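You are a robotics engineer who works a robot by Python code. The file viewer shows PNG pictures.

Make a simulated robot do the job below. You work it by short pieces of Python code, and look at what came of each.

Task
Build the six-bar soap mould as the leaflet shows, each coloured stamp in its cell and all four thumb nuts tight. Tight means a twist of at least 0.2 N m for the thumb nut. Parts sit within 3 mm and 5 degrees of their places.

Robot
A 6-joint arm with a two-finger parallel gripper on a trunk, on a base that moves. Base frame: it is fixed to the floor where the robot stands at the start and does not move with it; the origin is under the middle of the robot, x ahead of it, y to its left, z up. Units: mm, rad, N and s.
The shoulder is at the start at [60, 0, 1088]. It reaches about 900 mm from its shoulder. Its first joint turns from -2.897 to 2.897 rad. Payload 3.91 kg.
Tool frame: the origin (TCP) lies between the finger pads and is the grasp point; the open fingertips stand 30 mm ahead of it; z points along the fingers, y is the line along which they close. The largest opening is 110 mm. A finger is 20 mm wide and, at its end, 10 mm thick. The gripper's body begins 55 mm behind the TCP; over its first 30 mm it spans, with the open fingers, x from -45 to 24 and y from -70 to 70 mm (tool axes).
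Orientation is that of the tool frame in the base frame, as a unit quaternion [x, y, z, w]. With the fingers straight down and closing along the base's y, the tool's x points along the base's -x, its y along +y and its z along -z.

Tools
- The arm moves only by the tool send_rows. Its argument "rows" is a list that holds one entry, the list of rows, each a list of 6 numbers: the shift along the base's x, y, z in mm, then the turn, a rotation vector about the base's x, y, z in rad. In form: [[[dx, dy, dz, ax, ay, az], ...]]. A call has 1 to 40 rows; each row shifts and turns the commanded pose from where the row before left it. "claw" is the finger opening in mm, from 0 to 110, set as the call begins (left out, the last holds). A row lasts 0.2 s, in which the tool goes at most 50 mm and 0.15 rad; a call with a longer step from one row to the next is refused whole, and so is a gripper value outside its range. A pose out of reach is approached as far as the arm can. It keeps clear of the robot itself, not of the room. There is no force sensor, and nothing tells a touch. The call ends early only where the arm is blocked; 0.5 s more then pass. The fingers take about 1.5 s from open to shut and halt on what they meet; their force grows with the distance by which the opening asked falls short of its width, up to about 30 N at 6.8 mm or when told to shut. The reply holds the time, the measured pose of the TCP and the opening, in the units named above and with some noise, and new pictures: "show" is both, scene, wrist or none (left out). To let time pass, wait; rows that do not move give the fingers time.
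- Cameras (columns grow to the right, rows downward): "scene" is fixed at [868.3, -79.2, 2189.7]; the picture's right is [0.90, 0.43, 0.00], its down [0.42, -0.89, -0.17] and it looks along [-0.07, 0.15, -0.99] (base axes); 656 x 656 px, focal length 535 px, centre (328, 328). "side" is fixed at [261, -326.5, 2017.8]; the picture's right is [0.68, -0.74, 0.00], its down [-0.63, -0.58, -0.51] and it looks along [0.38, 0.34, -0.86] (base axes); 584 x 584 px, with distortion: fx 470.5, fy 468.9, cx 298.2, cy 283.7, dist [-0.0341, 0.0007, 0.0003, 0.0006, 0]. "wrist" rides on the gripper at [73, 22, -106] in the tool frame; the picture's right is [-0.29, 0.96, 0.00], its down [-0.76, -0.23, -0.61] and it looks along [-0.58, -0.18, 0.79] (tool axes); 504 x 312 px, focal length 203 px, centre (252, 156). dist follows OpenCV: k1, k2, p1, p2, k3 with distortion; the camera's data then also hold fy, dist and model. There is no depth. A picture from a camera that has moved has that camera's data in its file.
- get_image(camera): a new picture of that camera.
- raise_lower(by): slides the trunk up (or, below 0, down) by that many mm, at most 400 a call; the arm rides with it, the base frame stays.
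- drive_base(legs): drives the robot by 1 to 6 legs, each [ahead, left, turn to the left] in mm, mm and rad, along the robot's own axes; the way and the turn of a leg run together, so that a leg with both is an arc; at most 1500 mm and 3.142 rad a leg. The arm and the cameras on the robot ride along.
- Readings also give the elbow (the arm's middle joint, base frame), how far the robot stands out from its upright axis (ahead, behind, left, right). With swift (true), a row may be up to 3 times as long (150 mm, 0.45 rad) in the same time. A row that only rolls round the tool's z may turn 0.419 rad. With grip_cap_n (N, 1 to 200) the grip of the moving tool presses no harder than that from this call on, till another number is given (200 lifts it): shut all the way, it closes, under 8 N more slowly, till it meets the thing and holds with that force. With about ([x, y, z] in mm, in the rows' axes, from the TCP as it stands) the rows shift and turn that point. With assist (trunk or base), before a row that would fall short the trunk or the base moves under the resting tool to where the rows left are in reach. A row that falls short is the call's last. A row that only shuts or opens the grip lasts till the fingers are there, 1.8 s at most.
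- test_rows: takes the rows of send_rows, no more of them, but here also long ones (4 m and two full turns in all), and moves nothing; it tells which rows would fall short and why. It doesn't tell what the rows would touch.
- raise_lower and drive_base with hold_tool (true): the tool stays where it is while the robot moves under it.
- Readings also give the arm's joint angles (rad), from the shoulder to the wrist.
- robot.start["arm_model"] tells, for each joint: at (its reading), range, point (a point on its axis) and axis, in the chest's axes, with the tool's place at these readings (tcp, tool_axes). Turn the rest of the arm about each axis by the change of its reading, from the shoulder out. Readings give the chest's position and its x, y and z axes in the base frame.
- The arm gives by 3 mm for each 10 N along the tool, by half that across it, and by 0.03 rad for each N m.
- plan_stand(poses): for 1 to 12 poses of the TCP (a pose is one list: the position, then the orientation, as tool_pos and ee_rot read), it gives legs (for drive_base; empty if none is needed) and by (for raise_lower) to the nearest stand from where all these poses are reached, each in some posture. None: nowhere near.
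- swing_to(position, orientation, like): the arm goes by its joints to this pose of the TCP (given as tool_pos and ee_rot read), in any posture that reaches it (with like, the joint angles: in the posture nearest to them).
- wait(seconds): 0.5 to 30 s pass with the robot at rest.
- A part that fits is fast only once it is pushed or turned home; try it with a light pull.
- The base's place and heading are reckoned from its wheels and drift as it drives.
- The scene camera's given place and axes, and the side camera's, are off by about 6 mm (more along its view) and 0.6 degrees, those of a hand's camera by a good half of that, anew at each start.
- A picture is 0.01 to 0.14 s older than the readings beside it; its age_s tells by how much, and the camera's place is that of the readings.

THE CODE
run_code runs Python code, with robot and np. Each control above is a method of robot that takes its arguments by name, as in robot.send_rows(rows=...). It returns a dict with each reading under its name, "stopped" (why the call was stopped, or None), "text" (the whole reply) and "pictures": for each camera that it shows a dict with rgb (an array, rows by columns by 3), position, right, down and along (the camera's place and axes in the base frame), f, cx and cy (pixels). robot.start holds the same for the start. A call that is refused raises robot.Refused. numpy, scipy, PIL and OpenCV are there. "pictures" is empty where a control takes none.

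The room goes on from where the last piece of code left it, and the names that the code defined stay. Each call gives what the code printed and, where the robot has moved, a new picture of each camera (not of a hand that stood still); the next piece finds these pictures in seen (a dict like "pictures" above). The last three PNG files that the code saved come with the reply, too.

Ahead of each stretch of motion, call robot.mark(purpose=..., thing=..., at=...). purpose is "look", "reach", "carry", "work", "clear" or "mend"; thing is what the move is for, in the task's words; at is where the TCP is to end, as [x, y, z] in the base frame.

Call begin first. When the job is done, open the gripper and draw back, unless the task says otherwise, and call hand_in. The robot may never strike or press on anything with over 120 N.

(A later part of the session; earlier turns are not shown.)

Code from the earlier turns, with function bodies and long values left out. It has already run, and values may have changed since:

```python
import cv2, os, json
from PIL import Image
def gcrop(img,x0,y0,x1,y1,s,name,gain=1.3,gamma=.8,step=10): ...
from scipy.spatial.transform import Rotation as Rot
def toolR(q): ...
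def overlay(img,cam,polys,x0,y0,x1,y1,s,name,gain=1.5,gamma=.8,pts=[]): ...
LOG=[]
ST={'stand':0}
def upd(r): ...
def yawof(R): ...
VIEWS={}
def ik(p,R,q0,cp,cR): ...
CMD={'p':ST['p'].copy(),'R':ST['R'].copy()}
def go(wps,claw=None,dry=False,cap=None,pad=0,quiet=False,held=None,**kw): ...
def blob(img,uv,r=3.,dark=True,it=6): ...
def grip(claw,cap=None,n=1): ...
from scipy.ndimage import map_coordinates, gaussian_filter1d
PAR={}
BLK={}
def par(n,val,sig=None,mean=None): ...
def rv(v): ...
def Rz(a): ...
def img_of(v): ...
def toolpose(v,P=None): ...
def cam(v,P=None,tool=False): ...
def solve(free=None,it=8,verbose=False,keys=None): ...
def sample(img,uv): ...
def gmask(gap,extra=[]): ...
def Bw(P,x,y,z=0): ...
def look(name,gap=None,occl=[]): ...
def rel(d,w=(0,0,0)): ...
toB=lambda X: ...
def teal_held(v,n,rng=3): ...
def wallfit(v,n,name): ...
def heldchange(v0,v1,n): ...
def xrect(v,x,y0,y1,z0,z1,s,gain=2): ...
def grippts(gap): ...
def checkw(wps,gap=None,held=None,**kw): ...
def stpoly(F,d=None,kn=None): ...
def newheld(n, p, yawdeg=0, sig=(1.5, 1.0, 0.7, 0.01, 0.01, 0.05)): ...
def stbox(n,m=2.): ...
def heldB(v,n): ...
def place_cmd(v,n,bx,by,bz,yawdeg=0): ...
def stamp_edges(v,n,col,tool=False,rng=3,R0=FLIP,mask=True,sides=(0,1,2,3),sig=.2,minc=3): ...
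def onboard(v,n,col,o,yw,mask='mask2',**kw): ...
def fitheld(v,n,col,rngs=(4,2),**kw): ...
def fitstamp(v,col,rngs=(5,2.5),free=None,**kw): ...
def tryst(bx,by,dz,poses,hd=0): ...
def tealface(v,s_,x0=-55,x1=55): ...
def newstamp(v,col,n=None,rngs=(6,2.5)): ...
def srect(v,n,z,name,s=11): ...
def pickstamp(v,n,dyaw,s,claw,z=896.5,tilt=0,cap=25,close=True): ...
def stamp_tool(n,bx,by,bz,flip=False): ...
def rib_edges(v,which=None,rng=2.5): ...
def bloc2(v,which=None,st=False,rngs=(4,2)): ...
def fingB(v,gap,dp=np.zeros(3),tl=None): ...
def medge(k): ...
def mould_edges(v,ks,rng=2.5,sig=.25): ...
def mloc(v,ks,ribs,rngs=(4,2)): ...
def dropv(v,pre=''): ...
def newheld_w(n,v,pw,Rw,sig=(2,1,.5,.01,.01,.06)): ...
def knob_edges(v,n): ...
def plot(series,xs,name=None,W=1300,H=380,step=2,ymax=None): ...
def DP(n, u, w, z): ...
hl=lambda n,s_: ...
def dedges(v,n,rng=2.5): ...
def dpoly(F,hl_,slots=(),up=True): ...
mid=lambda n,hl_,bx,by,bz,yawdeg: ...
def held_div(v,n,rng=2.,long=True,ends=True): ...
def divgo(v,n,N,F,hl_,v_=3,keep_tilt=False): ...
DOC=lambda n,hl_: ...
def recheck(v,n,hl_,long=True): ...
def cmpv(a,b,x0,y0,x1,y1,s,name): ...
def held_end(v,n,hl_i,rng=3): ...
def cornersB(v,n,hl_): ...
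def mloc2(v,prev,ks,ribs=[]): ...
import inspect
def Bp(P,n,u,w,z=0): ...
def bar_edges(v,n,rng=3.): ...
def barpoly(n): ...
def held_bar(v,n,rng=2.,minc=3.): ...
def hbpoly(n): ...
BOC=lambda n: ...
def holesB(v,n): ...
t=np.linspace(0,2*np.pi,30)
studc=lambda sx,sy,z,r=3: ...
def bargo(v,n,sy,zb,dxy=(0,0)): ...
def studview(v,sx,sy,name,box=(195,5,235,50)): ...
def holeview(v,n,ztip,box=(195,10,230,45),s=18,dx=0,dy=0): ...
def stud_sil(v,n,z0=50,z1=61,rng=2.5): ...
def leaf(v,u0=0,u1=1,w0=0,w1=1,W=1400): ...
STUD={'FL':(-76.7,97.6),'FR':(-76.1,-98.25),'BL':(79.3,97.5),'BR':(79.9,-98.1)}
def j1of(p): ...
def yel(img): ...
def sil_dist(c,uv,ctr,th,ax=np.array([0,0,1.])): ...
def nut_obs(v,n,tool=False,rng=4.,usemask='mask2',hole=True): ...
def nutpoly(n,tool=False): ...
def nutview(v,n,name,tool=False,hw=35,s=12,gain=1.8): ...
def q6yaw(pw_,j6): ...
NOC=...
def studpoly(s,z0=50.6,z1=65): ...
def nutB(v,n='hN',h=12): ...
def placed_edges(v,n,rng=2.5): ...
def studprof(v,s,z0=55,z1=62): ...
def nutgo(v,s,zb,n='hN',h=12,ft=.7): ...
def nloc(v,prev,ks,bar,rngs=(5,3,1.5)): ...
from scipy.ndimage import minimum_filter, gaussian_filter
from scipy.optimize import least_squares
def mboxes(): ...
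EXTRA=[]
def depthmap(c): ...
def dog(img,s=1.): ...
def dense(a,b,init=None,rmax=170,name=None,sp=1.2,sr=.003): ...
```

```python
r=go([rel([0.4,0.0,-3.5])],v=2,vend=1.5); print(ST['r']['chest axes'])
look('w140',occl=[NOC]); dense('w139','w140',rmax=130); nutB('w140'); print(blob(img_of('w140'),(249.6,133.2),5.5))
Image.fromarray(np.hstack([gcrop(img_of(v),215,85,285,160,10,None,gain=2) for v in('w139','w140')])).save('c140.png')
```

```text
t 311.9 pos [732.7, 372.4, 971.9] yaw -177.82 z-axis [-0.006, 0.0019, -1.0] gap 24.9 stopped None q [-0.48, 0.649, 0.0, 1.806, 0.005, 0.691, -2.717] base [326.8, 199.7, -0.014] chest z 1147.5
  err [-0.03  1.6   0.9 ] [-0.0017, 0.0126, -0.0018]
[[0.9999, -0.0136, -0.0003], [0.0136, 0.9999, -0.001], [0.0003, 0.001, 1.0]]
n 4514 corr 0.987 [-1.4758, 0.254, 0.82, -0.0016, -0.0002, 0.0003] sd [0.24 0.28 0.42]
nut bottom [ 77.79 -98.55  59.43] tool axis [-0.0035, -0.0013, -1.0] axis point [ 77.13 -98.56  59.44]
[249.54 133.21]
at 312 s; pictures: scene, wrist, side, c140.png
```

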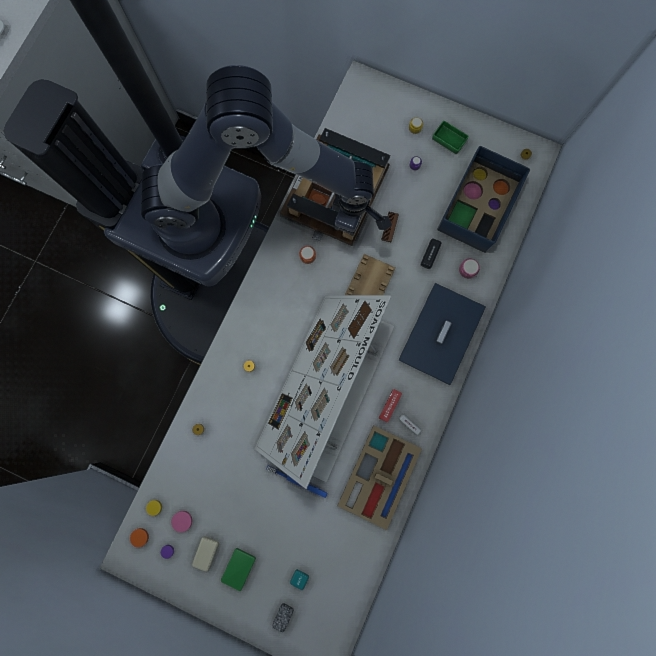

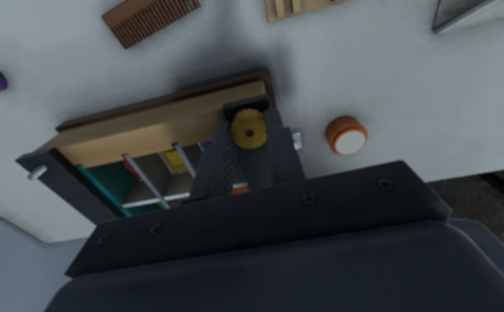

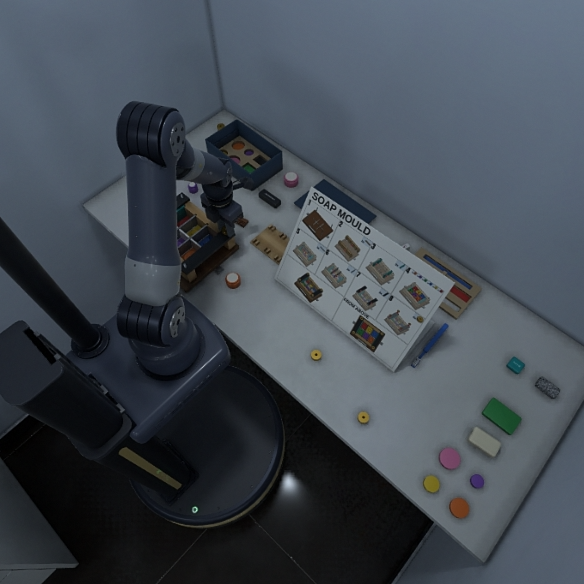

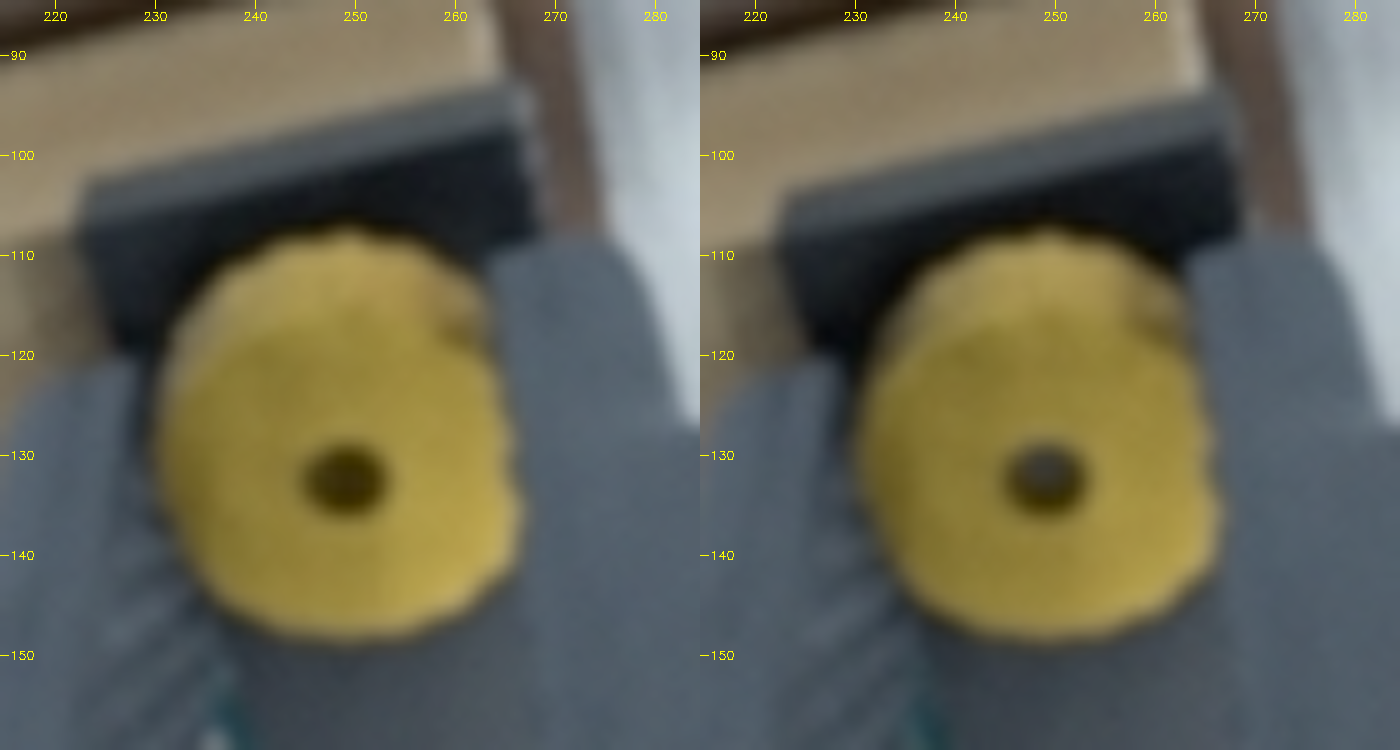

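```python
r=go([rel([-0.3,0.0,-3.5])],v=2,vend=1.5); print(ST['r']['chest axes'])
look('w141',occl=[NOC]); dense('w139','w141',init=PAR['dv_w140'],rmax=130); nutB('w141'); print(blob(img_of('w141'),(249.6,133.2),5.5))
Image.fromarray(np.hstack([gcrop(img_of(v),215,85,285,160,10,None,gain=2) for v in('w140','w141')])).save('c141.png')
```

```text
t 312.6 pos [732.7, 372.4, 971.9] yaw -177.71 z-axis [-0.0061, 0.0039, -1.0] gap 24.9 stopped None q [-0.478, 0.651, 0.0, 1.805, 0.007, 0.689, -2.721] base [326.8, 199.7, -0.014] chest z 1147.7
  err [0.27 1.6  4.4 ] [0.0003, 0.0126, 0.0002]
[[0.9999, -0.0135, 0.0002], [0.0135, 0.9999, -0.001], [-0.0001, 0.001, 1.0]]
n 4515 corr 0.987 [-1.5128, 0.3001, 0.7893, -0.0016, -0.0002, 0.0003] sd [0.24 0.28 0.42]
nut bottom [ 77.78 -98.55  59.41] tool axis [-0.0032, -0.0001, -1.0] axis point [ 77.13 -98.56  59.41]
[249.54 133.22]
at 313 s; pictures: scene, wrist, side, c141.png
```

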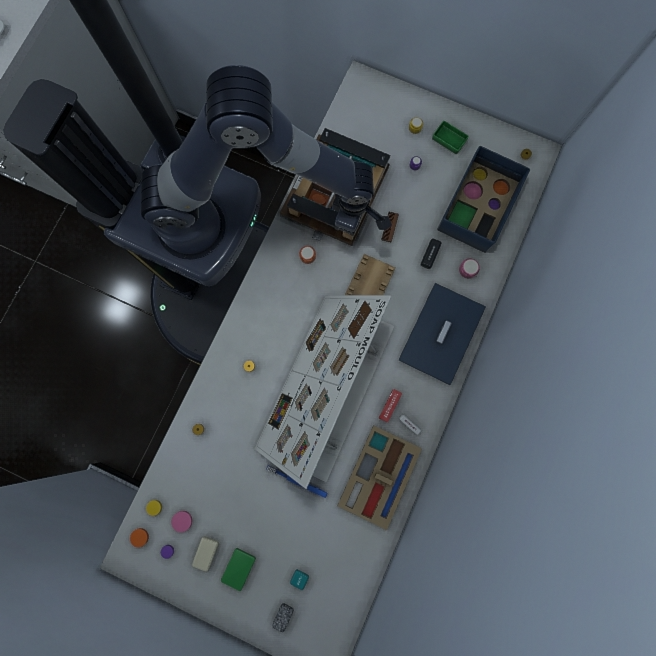

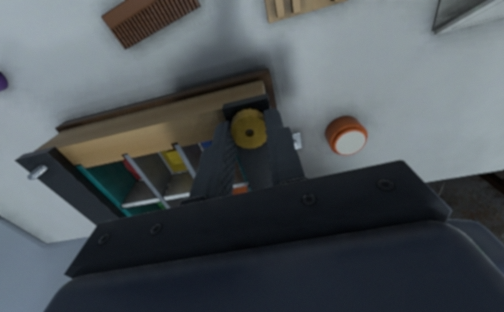

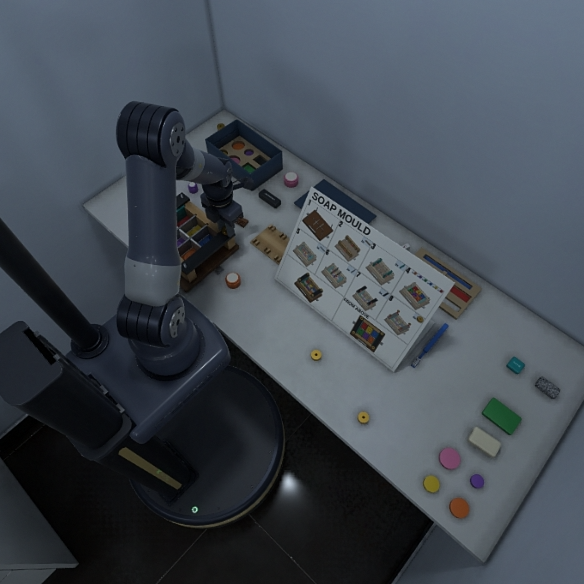

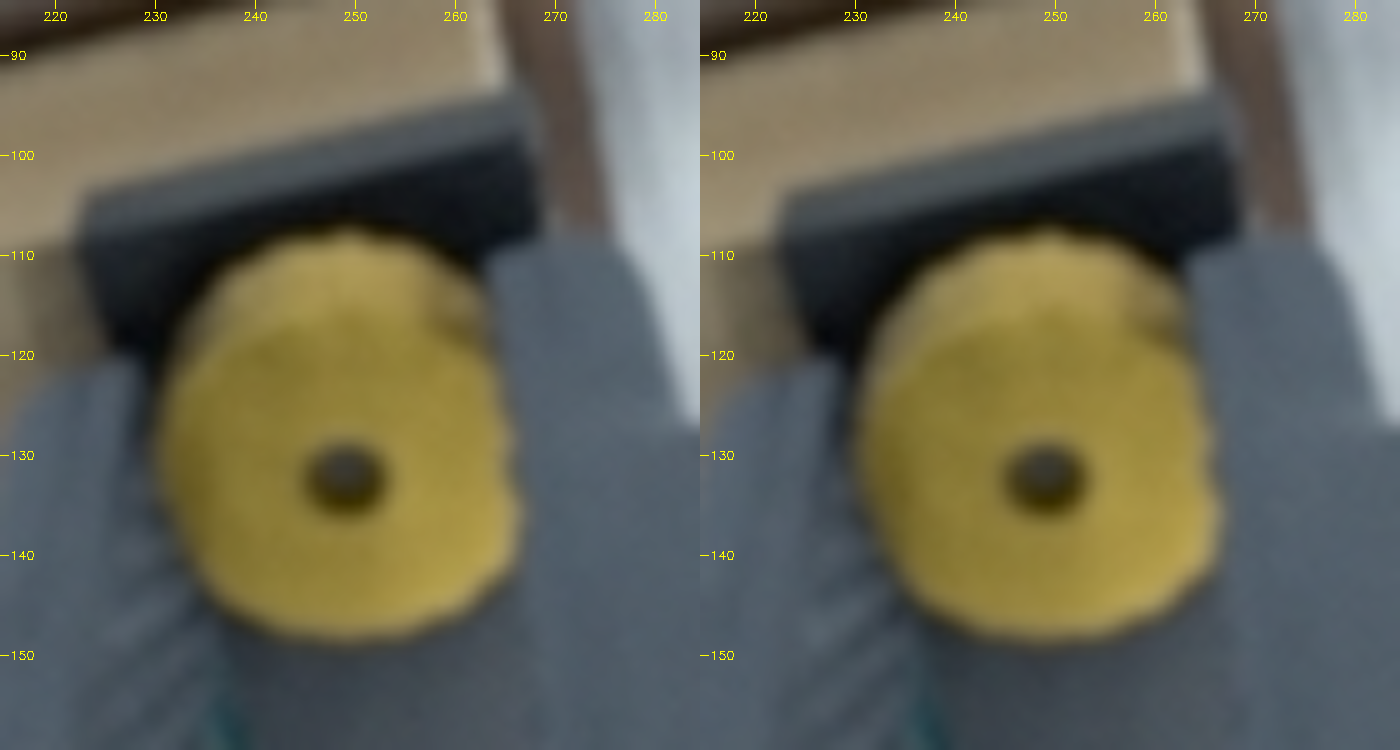

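```python
def roll(ang,claw=None,cap=None,step=.415,pre=[],post=[],quiet=False):
    n=int(np.ceil(abs(ang)/step+.6)); st=np.ones(n); 
    if n>2: st[0]=st[-1]=.7
    st=st/st.sum()*ang; ax=CMD['R'][:,2]
    rows=[list(map(float,np.r_[x,0,0,0])) for x in pre]+[[0.,0.,0.]+[float(x) for x in ax*a] for a in st]+[list(map(float,np.r_[x,0,0,0])) for x in post]; k={}
    if claw is not None: k['claw']=claw
    if cap is not None: k['grip_cap_n']=cap
    r=upd(robot.send_rows(rows=[rows],**k))
    if r['stopped']: print('STOPPED',r['text']); return r
    CMD['R']=rv(ax*ang)@CMD['R']; CMD['p']=CMD['p']+np.sum(pre+post+[[0,0,0]],0)
    if not quiet: print('t',r['clock'],'pos',r['tool_pos'],'gap',r['finger_gap'],'q',r['joint angles'],'err',ST['p']-CMD['p'],np.round(Rot.from_matrix(ST['R']@CMD['R'].T).as_rotvec(),4).tolist(),'chest',r['chest position'][2],r['chest axes'][2][:2],r["joints allow a turn about the tool's z of"])
    return r
print(ST['r']["joints allow a turn about the tool's z of"])
robot.mark(purpose='work',thing='thumb nut',at=list(CMD['p']))
r=roll(5.55)
look('w142',occl=[NOC]); print(blob(img_of('w142'),(249.6,133.2),5.5))
Image.fromarray(np.hstack([gcrop(img_of(v),215,85,285,160,10,None,gain=2) for v in('w141','w142')])).save('c142.png')
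```

```text
[5.585, -0.175]
t 315.8 pos [732.6, 372.2, 970.4] gap 24.9 q [-0.485, 0.651, 0.0, 1.81, -0.012, 0.681, 2.85] err [0.17 1.4  2.9 ] [-0.0121, 0.0009, 0.0002] chest 1147.6 [0.0001, 0.0008] [0.175, -5.76]
[249.4  133.49]
at 316 s; pictures: scene, wrist, side, c142.png
```

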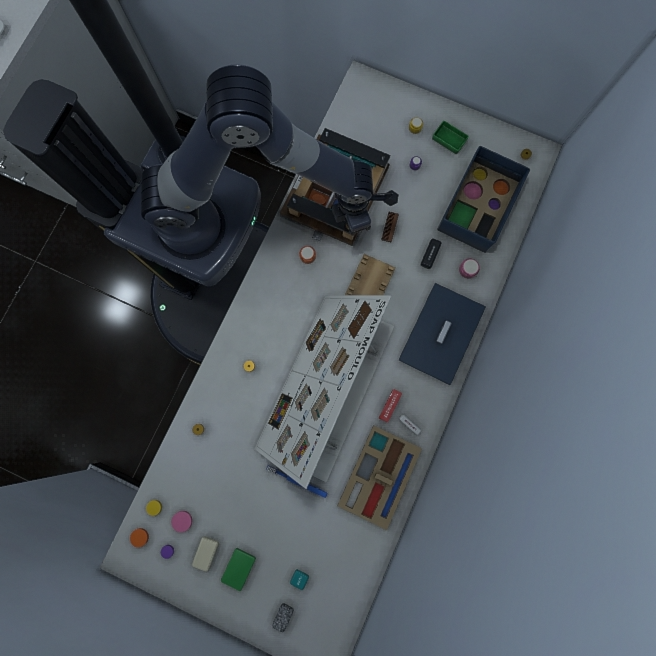

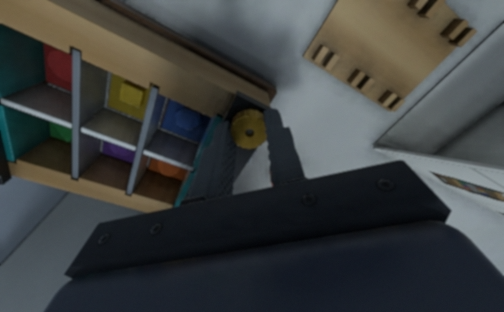

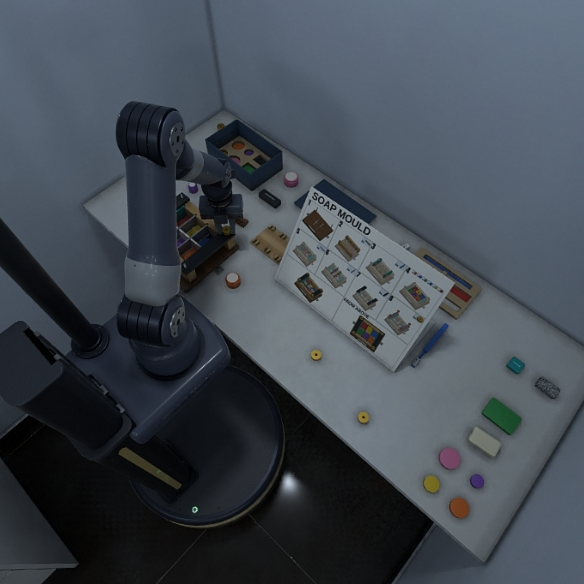

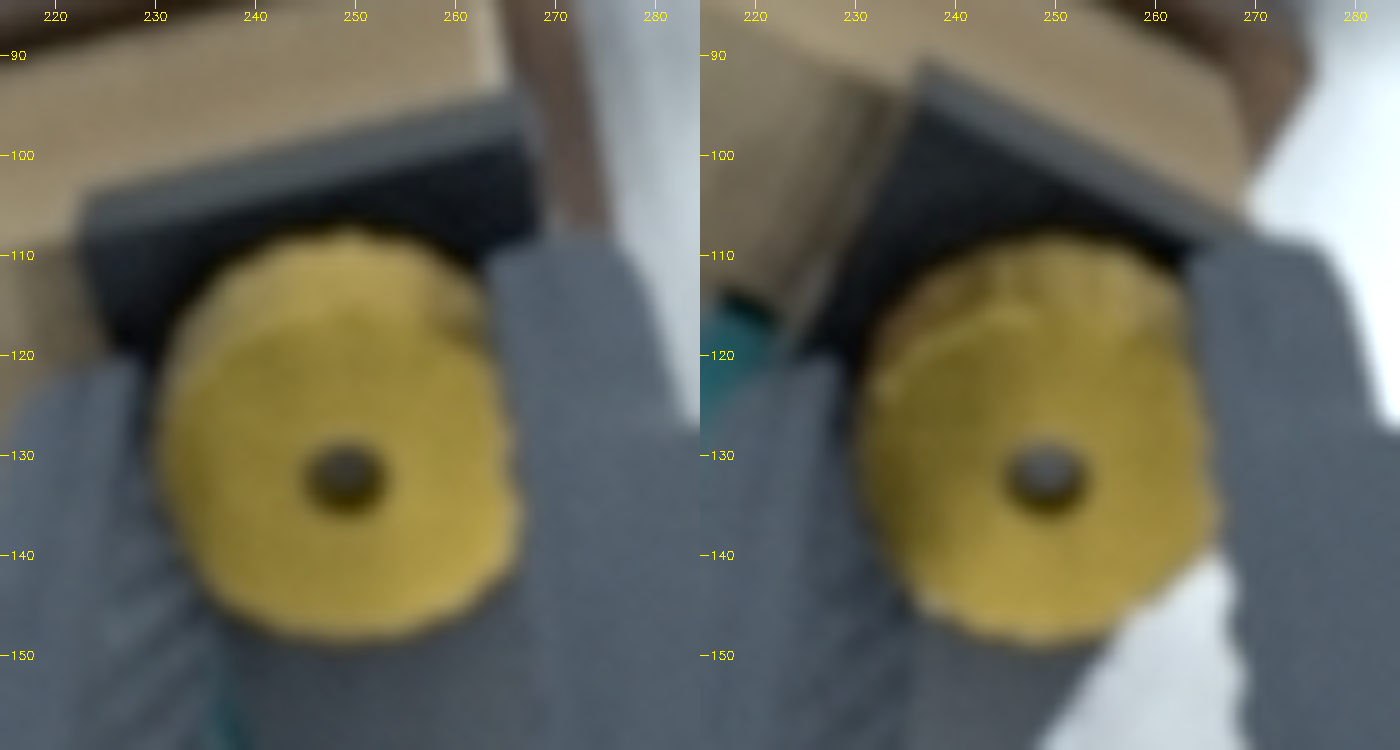

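```python
dense('w141','w142',init=np.array([0,0,.5,0,0,0.]),rmax=130,name='d142.png',sp=2,sr=.005); nutB('w142')
sv=PAR['dv_w142'].copy(); mloc('w142',['Bi','Fi','Li','Ri'],[],(3,1.5)); nutB('w142')
def fkz(l):
    return l['joint angles']
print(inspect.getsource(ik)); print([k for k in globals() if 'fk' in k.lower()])
```

```text
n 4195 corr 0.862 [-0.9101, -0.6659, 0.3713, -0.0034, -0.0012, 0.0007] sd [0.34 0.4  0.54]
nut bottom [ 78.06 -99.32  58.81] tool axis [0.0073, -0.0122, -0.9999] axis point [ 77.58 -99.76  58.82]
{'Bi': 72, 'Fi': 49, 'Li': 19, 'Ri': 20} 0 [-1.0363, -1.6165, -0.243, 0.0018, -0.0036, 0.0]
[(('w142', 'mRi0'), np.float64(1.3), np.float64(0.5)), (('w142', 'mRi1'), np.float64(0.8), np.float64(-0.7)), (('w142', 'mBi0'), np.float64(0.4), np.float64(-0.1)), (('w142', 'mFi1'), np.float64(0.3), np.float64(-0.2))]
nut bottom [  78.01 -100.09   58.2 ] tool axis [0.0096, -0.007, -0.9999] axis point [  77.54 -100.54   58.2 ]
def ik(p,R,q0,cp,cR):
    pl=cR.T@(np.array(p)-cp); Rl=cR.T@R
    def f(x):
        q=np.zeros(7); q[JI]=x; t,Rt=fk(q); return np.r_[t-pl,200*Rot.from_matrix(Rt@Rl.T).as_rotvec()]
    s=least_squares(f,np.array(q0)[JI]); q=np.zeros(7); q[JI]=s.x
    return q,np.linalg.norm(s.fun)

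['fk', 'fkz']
at 316 s; pictures: d142.png
```

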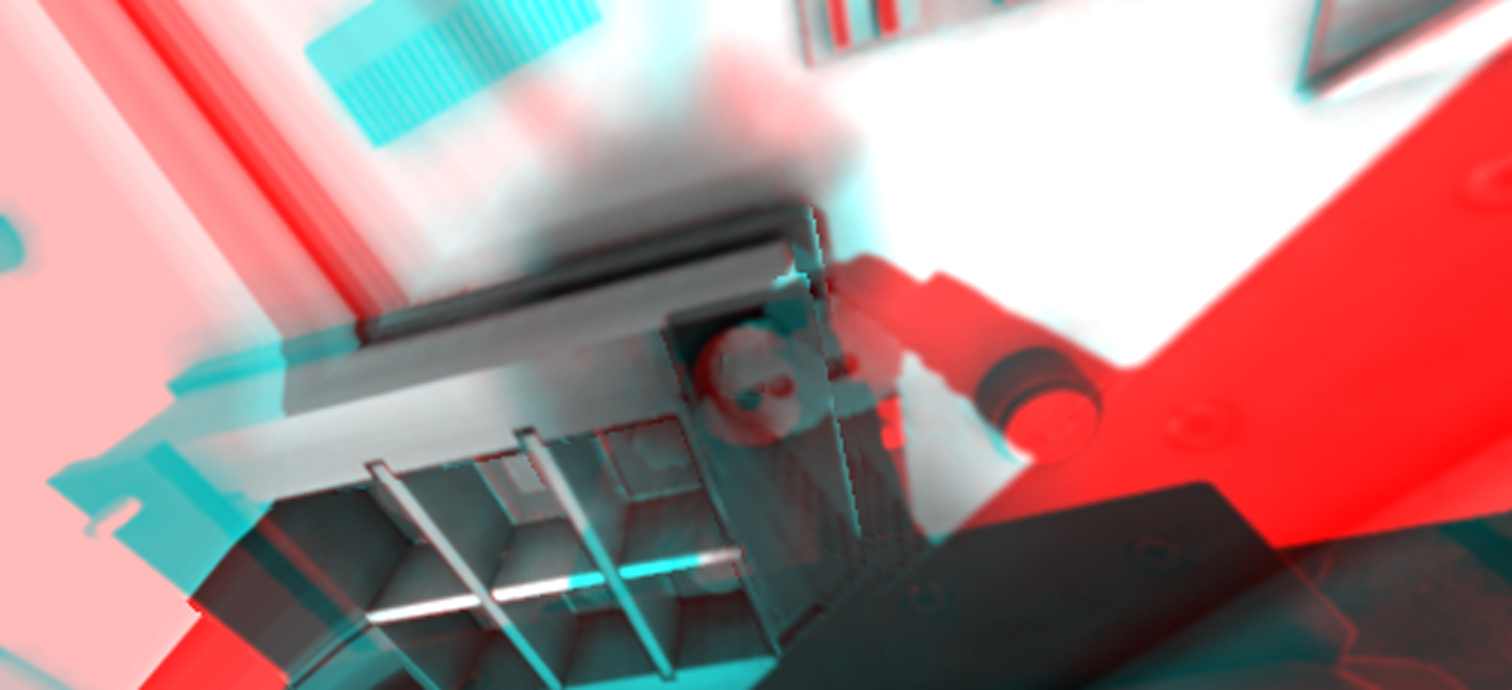

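```python
r=go([rel([0,0,2.2])],v=5); grip(33)
def nutT(v,z=21.5,init=None):
    c=cam(v,tool=True); img=img_of(v); par('tmpN',[0,0,z] if init is None else init,[3,3,1.5]); VIEWS[v]['mask2']=gmask(VIEWS[v]['gap'])
    u=blob(img,c.proj(PAR['tmpN']),7); u=blob(img,u,5.5); d=c.ray(u[None])[0]; X=c.p+d*(z-c.p[2])/d[2]; return u,X
look('w143',occl=[NOC]); print(nutT('w143'))
r=roll(-5.65)
look('w144',occl=[NOC]); print(nutT('w144'))
dense('w141','w144',init=PAR['dv_w141']*0,rmax=130); nutB('w144')
Image.fromarray(np.hstack([gcrop(img_of(v),215,85,285,160,10,None,gain=2) for v in('w143','w144')])).save('c144.png')
```

```text
t 316.2 pos [732.7, 372.1, 970.4] yaw -135.70 z-axis [0.003, -0.0074, -1.0] gap 24.9 stopped None q [-0.485, 0.649, 0.0, 1.81, -0.01, 0.681, 2.847] base [326.8, 199.6, -0.014] chest z 1147.4
  err [0.27 1.3  0.7 ] [-0.011, 0.0035, 0.0002]
t 316.8 pos [733.5, 371.1, 970.4] yaw -135.70 z-axis [0.003, -0.0074, -1.0] gap 32.8 stopped None q [-0.48, 0.653, 0.0, 1.808, -0.01, 0.681, 2.843] base [326.9, 199.6, -0.014] chest z 1147.6
(array([246.99, 135.37]), array([-0.48, -2.26, 21.5 ]))
t 320.2 pos [731.9, 371.1, 969.9] gap 32.8 q [-0.482, 0.651, 0.0, 1.808, -0.007, 0.686, -2.81] err [-0.53  0.3   0.2 ] [-0.0078, 0.0083, 0.0044] chest 1147.6 [0.0006, 0.0009] [5.76, -0.175]
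(array([248.29, 134.18]), array([ 0.19, -1.08, 21.5 ]))
n 4562 corr 0.980 [0.3413, -1.1981, 0.6465, -0.0013, -0.0017, 0.0017] sd [0.25 0.3  0.43]
nut bottom [ 78.22 -99.74  58.46] tool axis [-0.0004, -0.0084, -1.0] axis point [ 77.57 -99.82  58.46]
at 320 s; pictures: scene, wrist, side, c144.png
```

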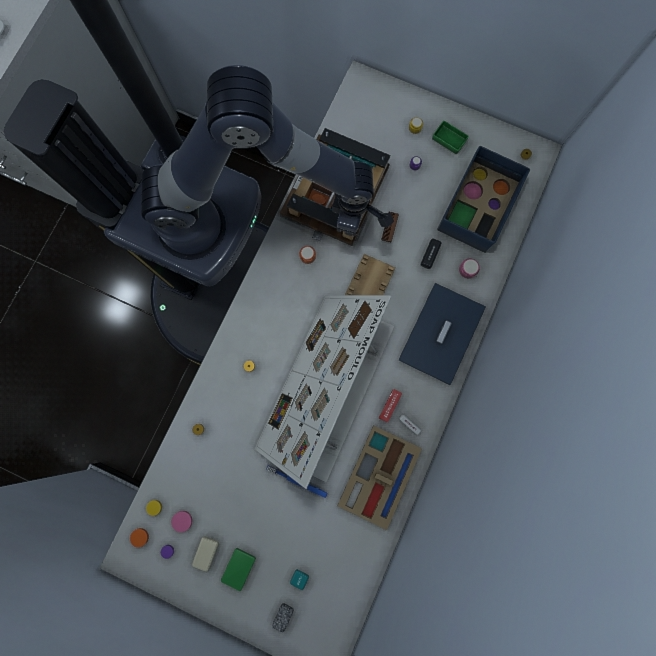

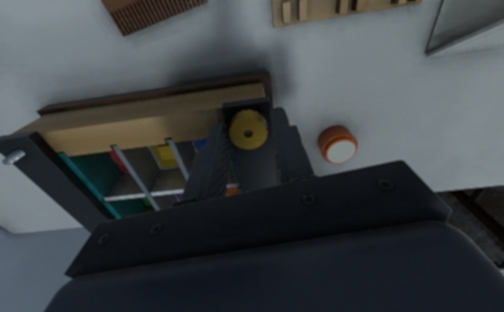

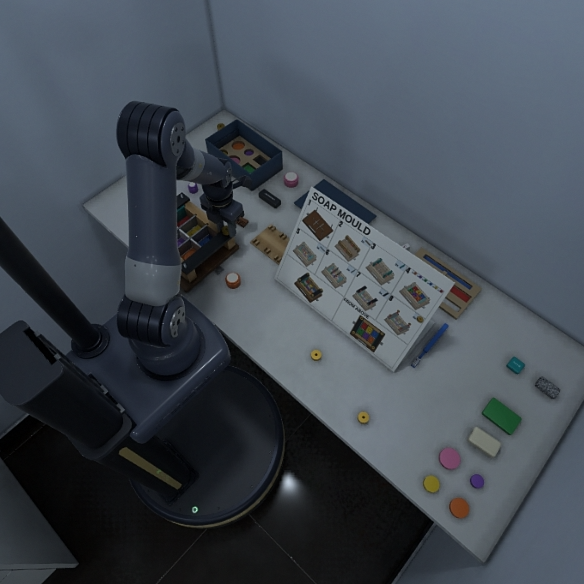

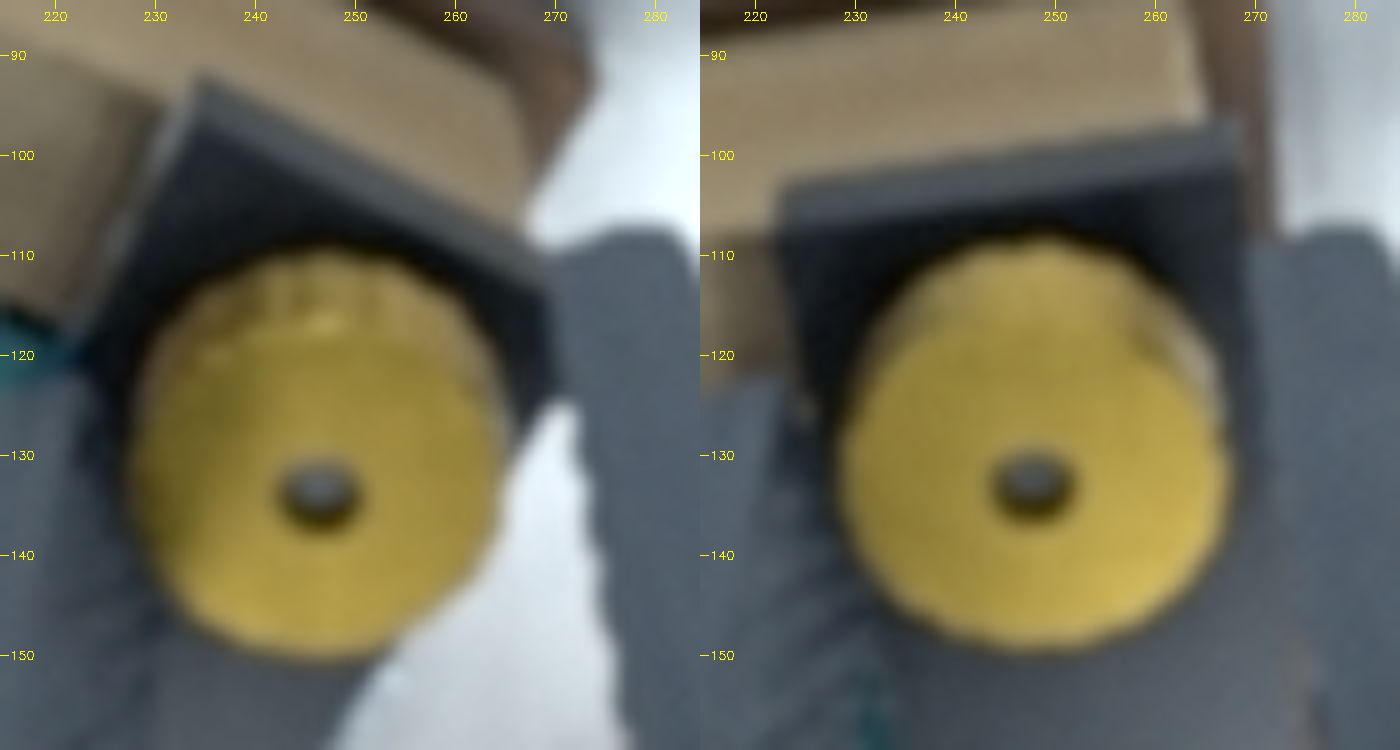

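```python
Z=np.zeros(3); VN=[145]
def nv(): VN[0]+=1; return 'w%d'%(VN[0]-1)
def tipv(v):
    # brightness-weighted place of the grey stud tip against the nut's outline
    img=img_of(v); par('tmpN',[0,0,21.5],[3,3,1.5]); VIEWS[v]['mask2']=gmask(VIEWS[v]['gap'])
    for r_ in(5,2.5): nut_obs(v,'tmpN',tool=True,rng=r_,hole=False); solve(free=['tmpN'],keys=lambda k:k[0]==v)
    BLK.pop((v,'nuttmpN'),None); return PAR['tmpN'].copy()
par('nutd',[13,12.],[.1,.3]); print(tipv('w143'),tipv('w144'))
ims=['w144']; prev='w144'
for i in range(2):
    pre=[np.array([-0.3,1.1,-0.6])] if i==0 else []
    if i==0: go([rel(pre[0])],v=5,quiet=True)
    r=roll(5.65,claw=0,pre=[Z])
    r=roll(-5.65,claw=33,pre=[Z],post=[np.array([0,0,-.88])])
    v=nv(); look(v,occl=[NOC]); dense('w144',v,init=PAR['dv_'+prev],rmax=130); o=nutB(v); print(nutT(v),tipv(v)); ims.append(v); prev=v
Image.fromarray(np.hstack([gcrop(img_of(v),215,85,285,160,8,None,gain=2) for v in ims])).save('c146.png')
```

```text
[ 0.46 -2.19 20.39] [ 1.04 -0.54 19.74]
t 324.6 pos [732.3, 372.6, 968.2] gap 24.8 q [-0.487, 0.654, 0.0, 1.81, -0.014, 0.677, 2.857] err [ 0.17  0.7  -0.9 ] [-0.011, 0.0035, -0.0042] chest 1147.6 [0.0007, 0.001] [0.175, -5.76]
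t 328.7 pos [733.4, 371.3, 967.4] gap 32.8 q [-0.48, 0.66, 0.0, 1.805, 0.002, 0.682, -2.813] err [ 1.27 -0.6  -0.82] [-0.008, 0.0123, -0.0018] chest 1147.6 [0.0006, 0.0009] [5.76, -0.175]
n 4691 corr 0.987 [-1.1189, -0.1955, 1.2964, -0.001, -0.0005, 0.0001] sd [0.24 0.28 0.41]
nut bottom [ 78.52 -98.88  55.67] tool axis [-0.0045, -0.0046, -1.0] axis point [ 77.87 -98.96  55.67]
(array([249.39, 137.01]), array([-2.29, -1.03, 21.5 ])) [ 0.77  0.34 17.53]
t 332.6 pos [732.4, 371.1, 968.5] gap 24.9 q [-0.487, 0.66, 0.0, 1.806, -0.016, 0.679, 2.864] err [ 0.27 -0.8   0.28] [-0.0136, 0.0047, -0.0087] chest 1147.6 [0.0005, 0.0007] [0.175, -5.76]
t 336.6 pos [732.1, 371.5, 968.5] gap 32.7 q [-0.487, 0.658, 0.0, 1.812, -0.009, 0.672, -2.801] err [-0.03 -0.4   1.16] [-0.0075, 0.0043, 0.0024] chest 1147.6 [0.0006, 0.0009] [5.76, -0.175]
n 4764 corr 0.988 [-0.8653, -2.2283, 0.6385, -0.0028, -0.0015, -0.0006] sd [0.23 0.28 0.41]
nut bottom [ 77.89 -98.43  55.16] tool axis [0.0037, -0.0068, -1.0] axis point [ 77.24 -98.51  55.16]
(array([249.51, 135.63]), array([-1.21, -0.61, 21.5 ])) [ 1.45  0.8  17.95]
at 337 s; pictures: scene, wrist, side, c146.png
```

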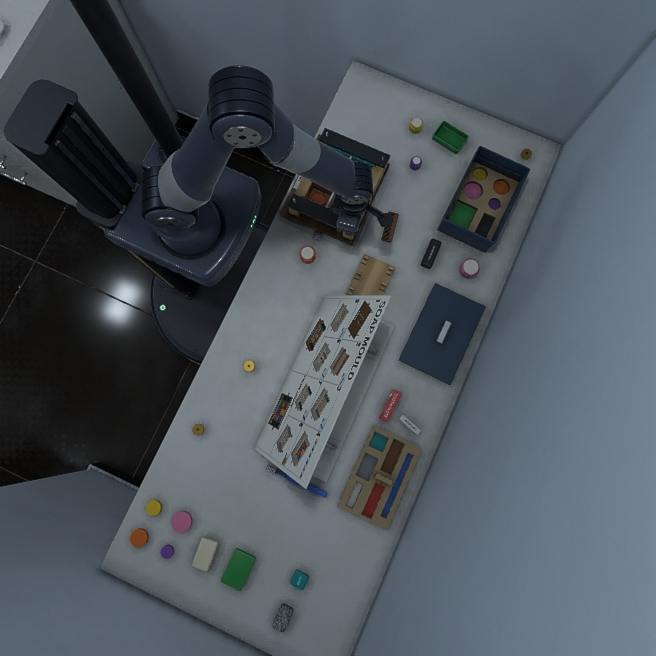

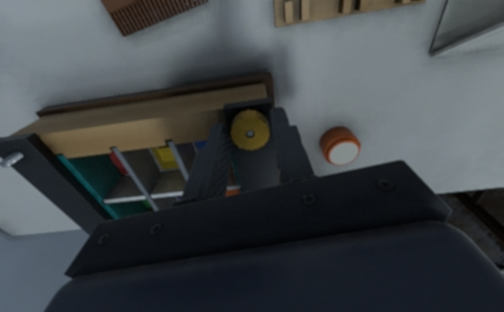

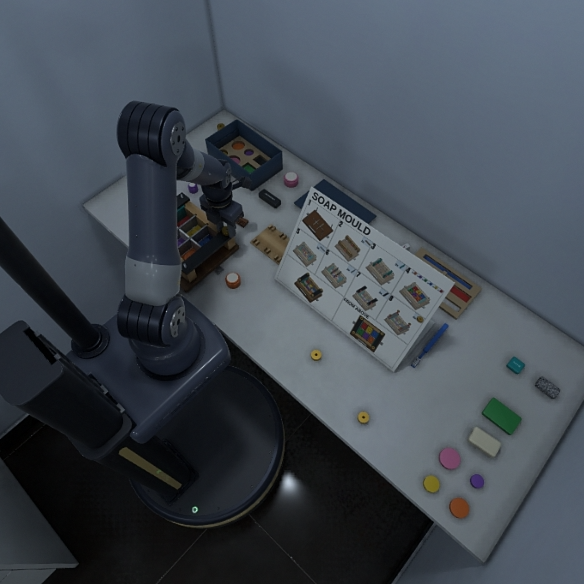

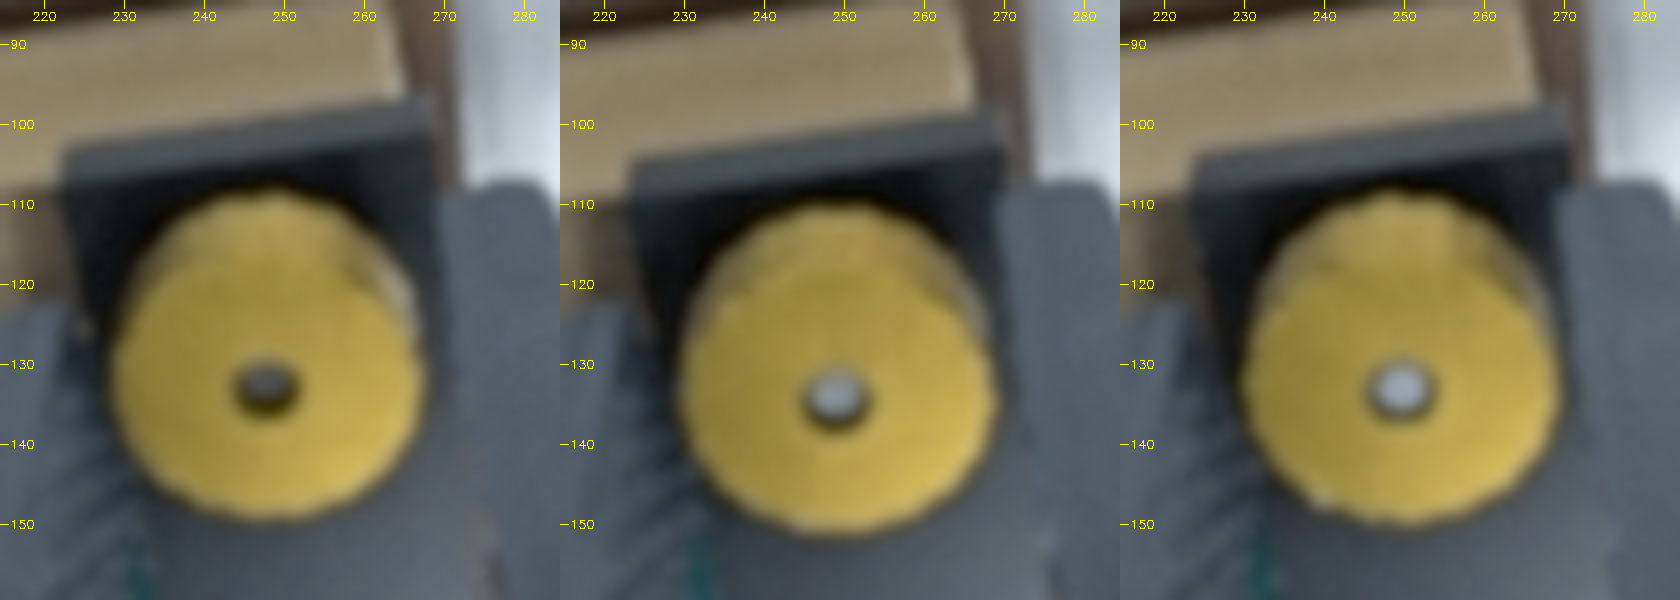

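```python
TURN={'BR':5.55+2*5.65}
def nuttop(v):
    X=tipv(v); pt,Rt=toolpose(v); c=cam(v); d=toB(pt+Rt@X)-toB(c.p); o=toB(c.p); return o,d
def nutz(v,s):
    o,d=nuttop(v); f=((np.array(s)-o[:2])@d[:2])/(d[:2]@d[:2]); P_=o+f*d; pt,Rt=toolpose(v)
    return P_,Rt.T@(Bw(PAR,*P_)-pt)
for v in('w144','w145','w146'): print(v,nutz(v,(77.8,-98.6)))
ims=[]
for i,dz in enumerate((0,-.7,-.88)):
    r=roll(5.65,claw=0,pre=[Z]); TURN['BR']+=5.65
    r=roll(-5.65,claw=33,pre=[Z],post=[np.array([0,0,dz])] if dz else [])
    v=nv(); look(v,occl=[NOC]); dense('w144',v,init=PAR['dv_'+prev],rmax=130); o=nutB(v); print(nutz(v,(77.8,-98.6))); ims.append(v); prev=v
Image.fromarray(np.hstack([gcrop(img_of(v),215,85,285,160,8,None,gain=2) for v in ims])).save('c146.png')
```

```text
w144 (array([ 77.76, -98.9 ,  70.92]), array([ 0.3 , -0.78, 21.01]))
w145 (array([ 77.75, -98.96,  70.  ]), array([-0.2 ,  0.04, 19.16]))
w146 (array([ 77.77, -98.85,  69.11]), array([ 0.51,  0.51, 19.54]))
t 340.5 pos [732.6, 371.3, 968.0] gap 24.9 q [-0.487, 0.658, 0.0, 1.812, -0.014, 0.67, 2.852] err [ 0.47 -0.6   0.66] [-0.0103, 0.0017, 0.0002] chest 1147.6 [0.0008, 0.0008] [0.175, -5.76]
t 344.3 pos [732.6, 371.5, 968.5] gap 32.6 q [-0.483, 0.658, 0.0, 1.808, -0.002, 0.674, -2.812] err [ 0.47 -0.4   1.16] [-0.0056, 0.0064, 0.0024] chest 1147.6 [0.0006, 0.0009] [5.76, -0.175]
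n 4679 corr 0.987 [-1.0741, -0.78, 1.2505, -0.0017, -0.0011, -0.0001] sd [0.24 0.29 0.41]
nut bottom [ 78.4  -98.39  55.25] tool axis [0.0001, -0.0035, -1.0] axis point [ 77.75 -98.47  55.25]
(array([ 77.76, -98.88,  68.07]), array([-0.06,  0.46, 20.66]))
t 348.4 pos [732.8, 371.9, 967.9] gap 25.2 q [-0.485, 0.66, 0.0, 1.806, -0.01, 0.679, 2.852] err [0.67 0.   0.56] [-0.0125, 0.0072, -0.0024] chest 1147.6 [0.0006, 0.0009] [0.175, -5.76]
t 352.5 pos [732.9, 372.4, 965.9] gap 32.7 q [-0.485, 0.66, 0.0, 1.812, -0.009, 0.67, -2.805] err [ 0.77  0.5  -0.74] [-0.0095, 0.0041, 0.0024] chest 1147.6 [0.0006, 0.0009] [5.76, -0.175]
n 4762 corr 0.987 [-0.2068, -0.7673, 0.9437, -0.0018, -0.0024, -0.0004] sd [0.23 0.28 0.41]
nut bottom [ 77.66 -98.62  54.46] tool axis [0.0031, -0.0077, -1.0] axis point [ 77.01 -98.69  54.46]
(array([ 77.76, -98.87,  67.92]), array([ 0.74,  0.39, 20.03]))
t 356.4 pos [733.1, 372.5, 966.6] gap 25.1 q [-0.489, 0.66, 0.0, 1.81, -0.016, 0.675, 2.864] err [ 0.97  0.6  -0.04] [-0.0129, 0.0028, -0.0087] chest 1147.6 [0.0008, 0.0008] [0.175, -5.76]
t 360.4 pos [734.1, 372.4, 965.8] gap 33.1 q [-0.485, 0.665, 0.0, 1.805, -0.009, 0.677, -2.801] err [1.97 0.5  0.04] [-0.0099, 0.0101, -0.0018] chest 1147.6 [0.0006, 0.0009] [5.76, -0.175]
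n 4620 corr 0.986 [-0.2372, -1.0708, 1.2319, -0.0016, -0.0016, 0.0001] sd [0.24 0.29 0.42]
nut bottom [ 78.38 -98.56  53.52] tool axis [-0.0017, -0.0098, -1.0] axis point [ 77.73 -98.63  53.52]
(array([ 77.77, -98.82,  67.87]), array([-0.03,  0.33, 19.13]))
at 360 s; pictures: scene, wrist, side, c146.png
```

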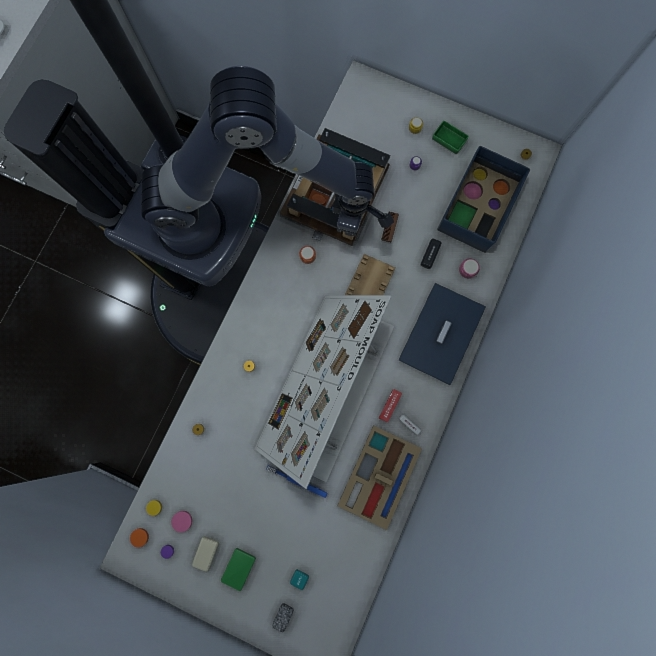

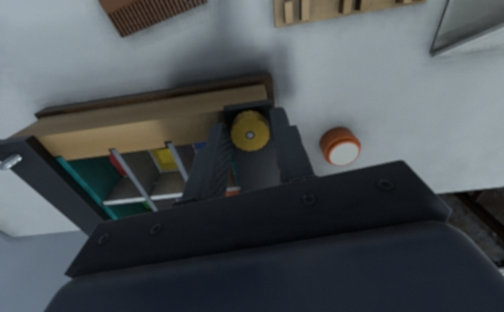

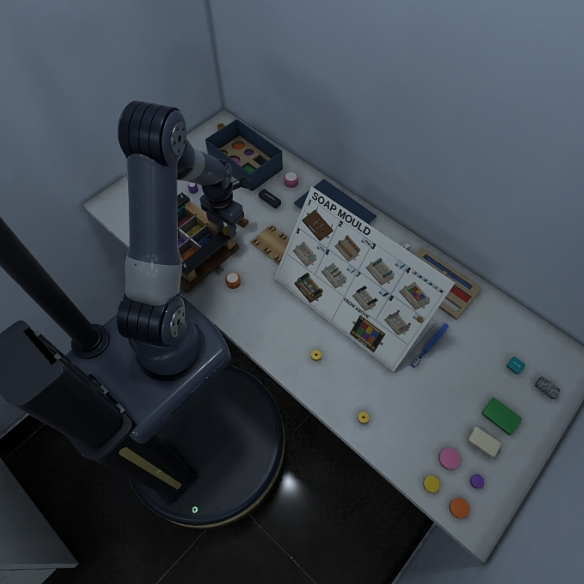

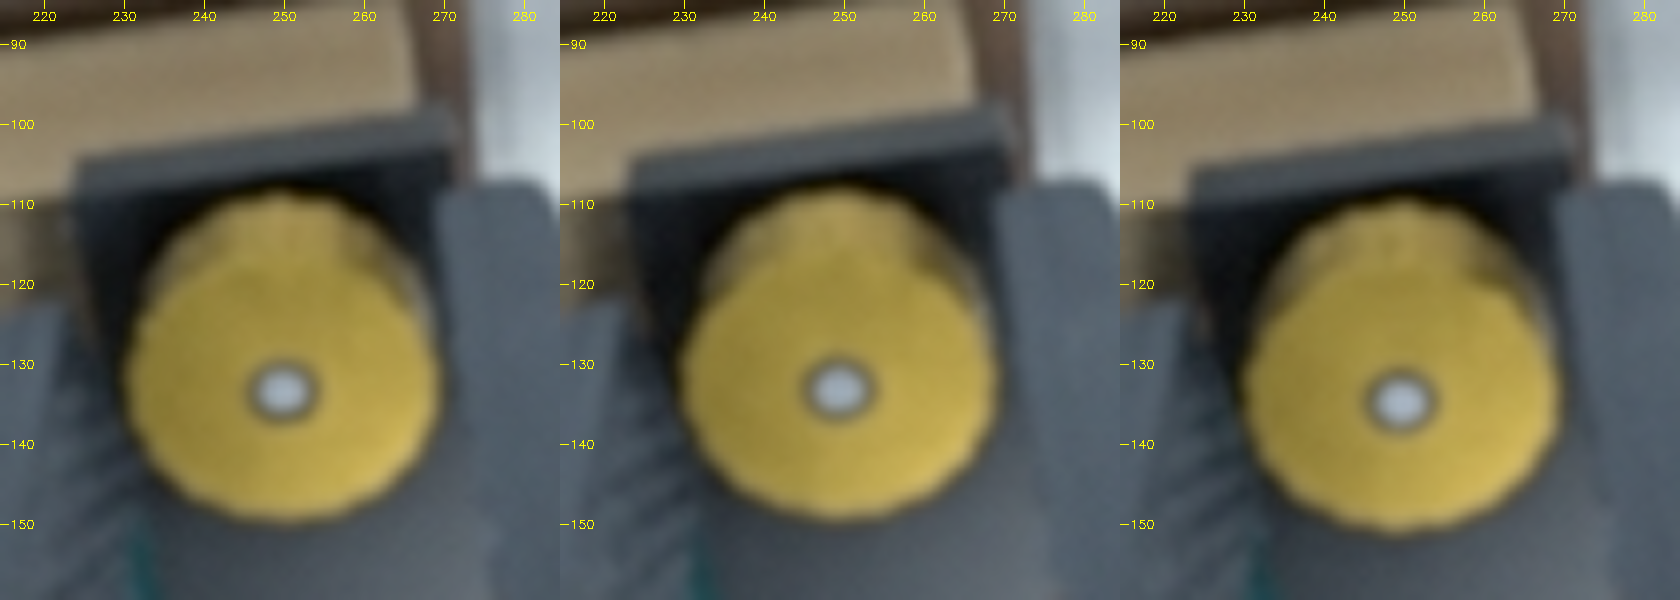

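```python
def rimprof(v,X,tool=True):
    c=cam(v,tool=True); img=img_of(v); out=[]; A=np.radians(np.arange(0,360,2.)); rr=np.arange(10.5,15.5,.05)
    for a in A:
        z=0 if np.cos(a-.29)<0 else 12
        pr=sample(img,c.proj(X+np.stack([rr*np.cos(a),rr*np.sin(a),np.full_like(rr,z)],1))); pr=pr[:,0]+pr[:,1]-1.2*pr[:,2]; g=-gaussian_filter1d(pr,8,order=1); out.append(rr[np.argmax(g)])
    return A,np.array(out)
res={}
for v in('w143','w144','w145','w146','w147','w148','w149'):
    A,r_=rimprof(v,tipv(v)); sel=np.abs(np.cos(A-.29))>.35; hp=r_-gaussian_filter1d(r_,7,mode='wrap'); hp=np.clip(hp,-.3,.3)
    yw=np.radians(yawof(VIEWS[v]['tR'])); F={n:(hp[sel]*np.exp(1j*n*(yw-A[sel]))).mean()*2 for n in range(8,33)}; res[v]=F
    top=sorted(F,key=lambda n:-abs(F[n]))[:3]; print(v,[(n,round(abs(F[n]),3),round(np.degrees(np.angle(F[n]))/n,1)) for n in top])
print({n:round(np.mean([abs(res[v][n]) for v in res]),3) for n in range(8,33)})
for l in LOG[-14:]: print(l['clock'],l['finger_gap'],l['joint angles'][6],round(l['joint angles'][6]+l['joint angles'][0],4),round(yawof(toolR(l['ee_rot'])),2))
a=overlay(img_of('w149'),cam('w149'),barpoly('barR')[:1]+[[Bw(PAR,77.8+13*np.cos(x),-98.8+13*np.sin(x),z) for x in t] for z in(50.6,55.9,67.9)],210,85,290,160,12,None,gain=2.5)
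b=overlay(img_of('w136'),cam('w136'),studpoly(STUD['BL'],50.6,67),50,130,90,167,24,None,gain=1.8)
Image.fromarray(np.hstack([a[:888],b[:888]])).save('o149.png')
```

```text
w143 [(18, np.float64(0.058), np.float64(5.2)), (16, np.float64(0.056), np.float64(2.1)), (17, np.float64(0.048), np.float64(-7.9))]
w144 [(18, np.float64(0.083), np.float64(5.4)), (13, np.float64(0.051), np.float64(1.9)), (16, np.float64(0.048), np.float64(7.9))]
w145 [(18, np.float64(0.066), np.float64(0.8)), (9, np.float64(0.049), np.float64(-12.0)), (16, np.float64(0.042), np.float64(1.4))]
w146 [(16, np.float64(0.082), np.float64(-2.9)), (18, np.float64(0.075), np.float64(-3.0)), (15, np.float64(0.047), np.float64(9.9))]
w147 [(18, np.float64(0.082), np.float64(-8.1)), (9, np.float64(0.073), np.float64(-16.3)), (13, np.float64(0.053), np.float64(-0.5))]
w148 [(18, np.float64(0.077), np.float64(-9.8)), (9, np.float64(0.048), np.float64(-7.9)), (16, np.float64(0.045), np.float64(8.1))]
w149 [(18, np.float64(0.068), np.float64(9.7)), (13, np.float64(0.057), np.float64(8.2)), (16, np.float64(0.056), np.float64(9.6))]
{8: np.float64(0.029), 9: np.float64(0.043), 10: np.float64(0.032), 11: np.float64(0.027), 12: np.float64(0.033), 13: np.float64(0.037), 14: np.float64(0.024), 15: np.float64(0.028), 16: np.float64(0.054), 17: np.float64(0.025), 18: np.float64(0.073), 19: np.float64(0.024), 20: np.float64(0.019), 21: np.float64(0.021), 22: np.float64(0.015), 23: np.float64(0.015), 24: np.float64(0.021), 25: np.float64(0.011), 26: np.float64(0.014), 27: np.float64(0.013), 28: np.float64(0.012), 29: np.float64(0.01), 30: np.float64(0.01), 31: np.float64(0.013), 32: np.float64(0.014)}
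316.2 24.9 2.847 2.362 -135.7
316.8 32.8 2.843 2.363 -135.7
320.2 32.8 -2.81 -3.292 -171.74
320.7 32.8 -2.801 -3.286 -172.09
324.6 24.8 2.857 2.37 -135.95
328.7 32.8 -2.813 -3.293 -172.09
332.6 24.9 2.864 2.377 -136.21
336.6 32.7 -2.801 -3.288 -171.85
340.5 24.9 2.852 2.365 -135.7
344.3 32.6 -2.812 -3.295 -171.85
348.4 25.2 2.852 2.367 -135.85
352.5 32.7 -2.805 -3.29 -171.85
356.4 25.1 2.864 2.375 -136.21
360.4 33.1 -2.801 -3.286 -172.09
at 360 s; pictures: o149.png
```

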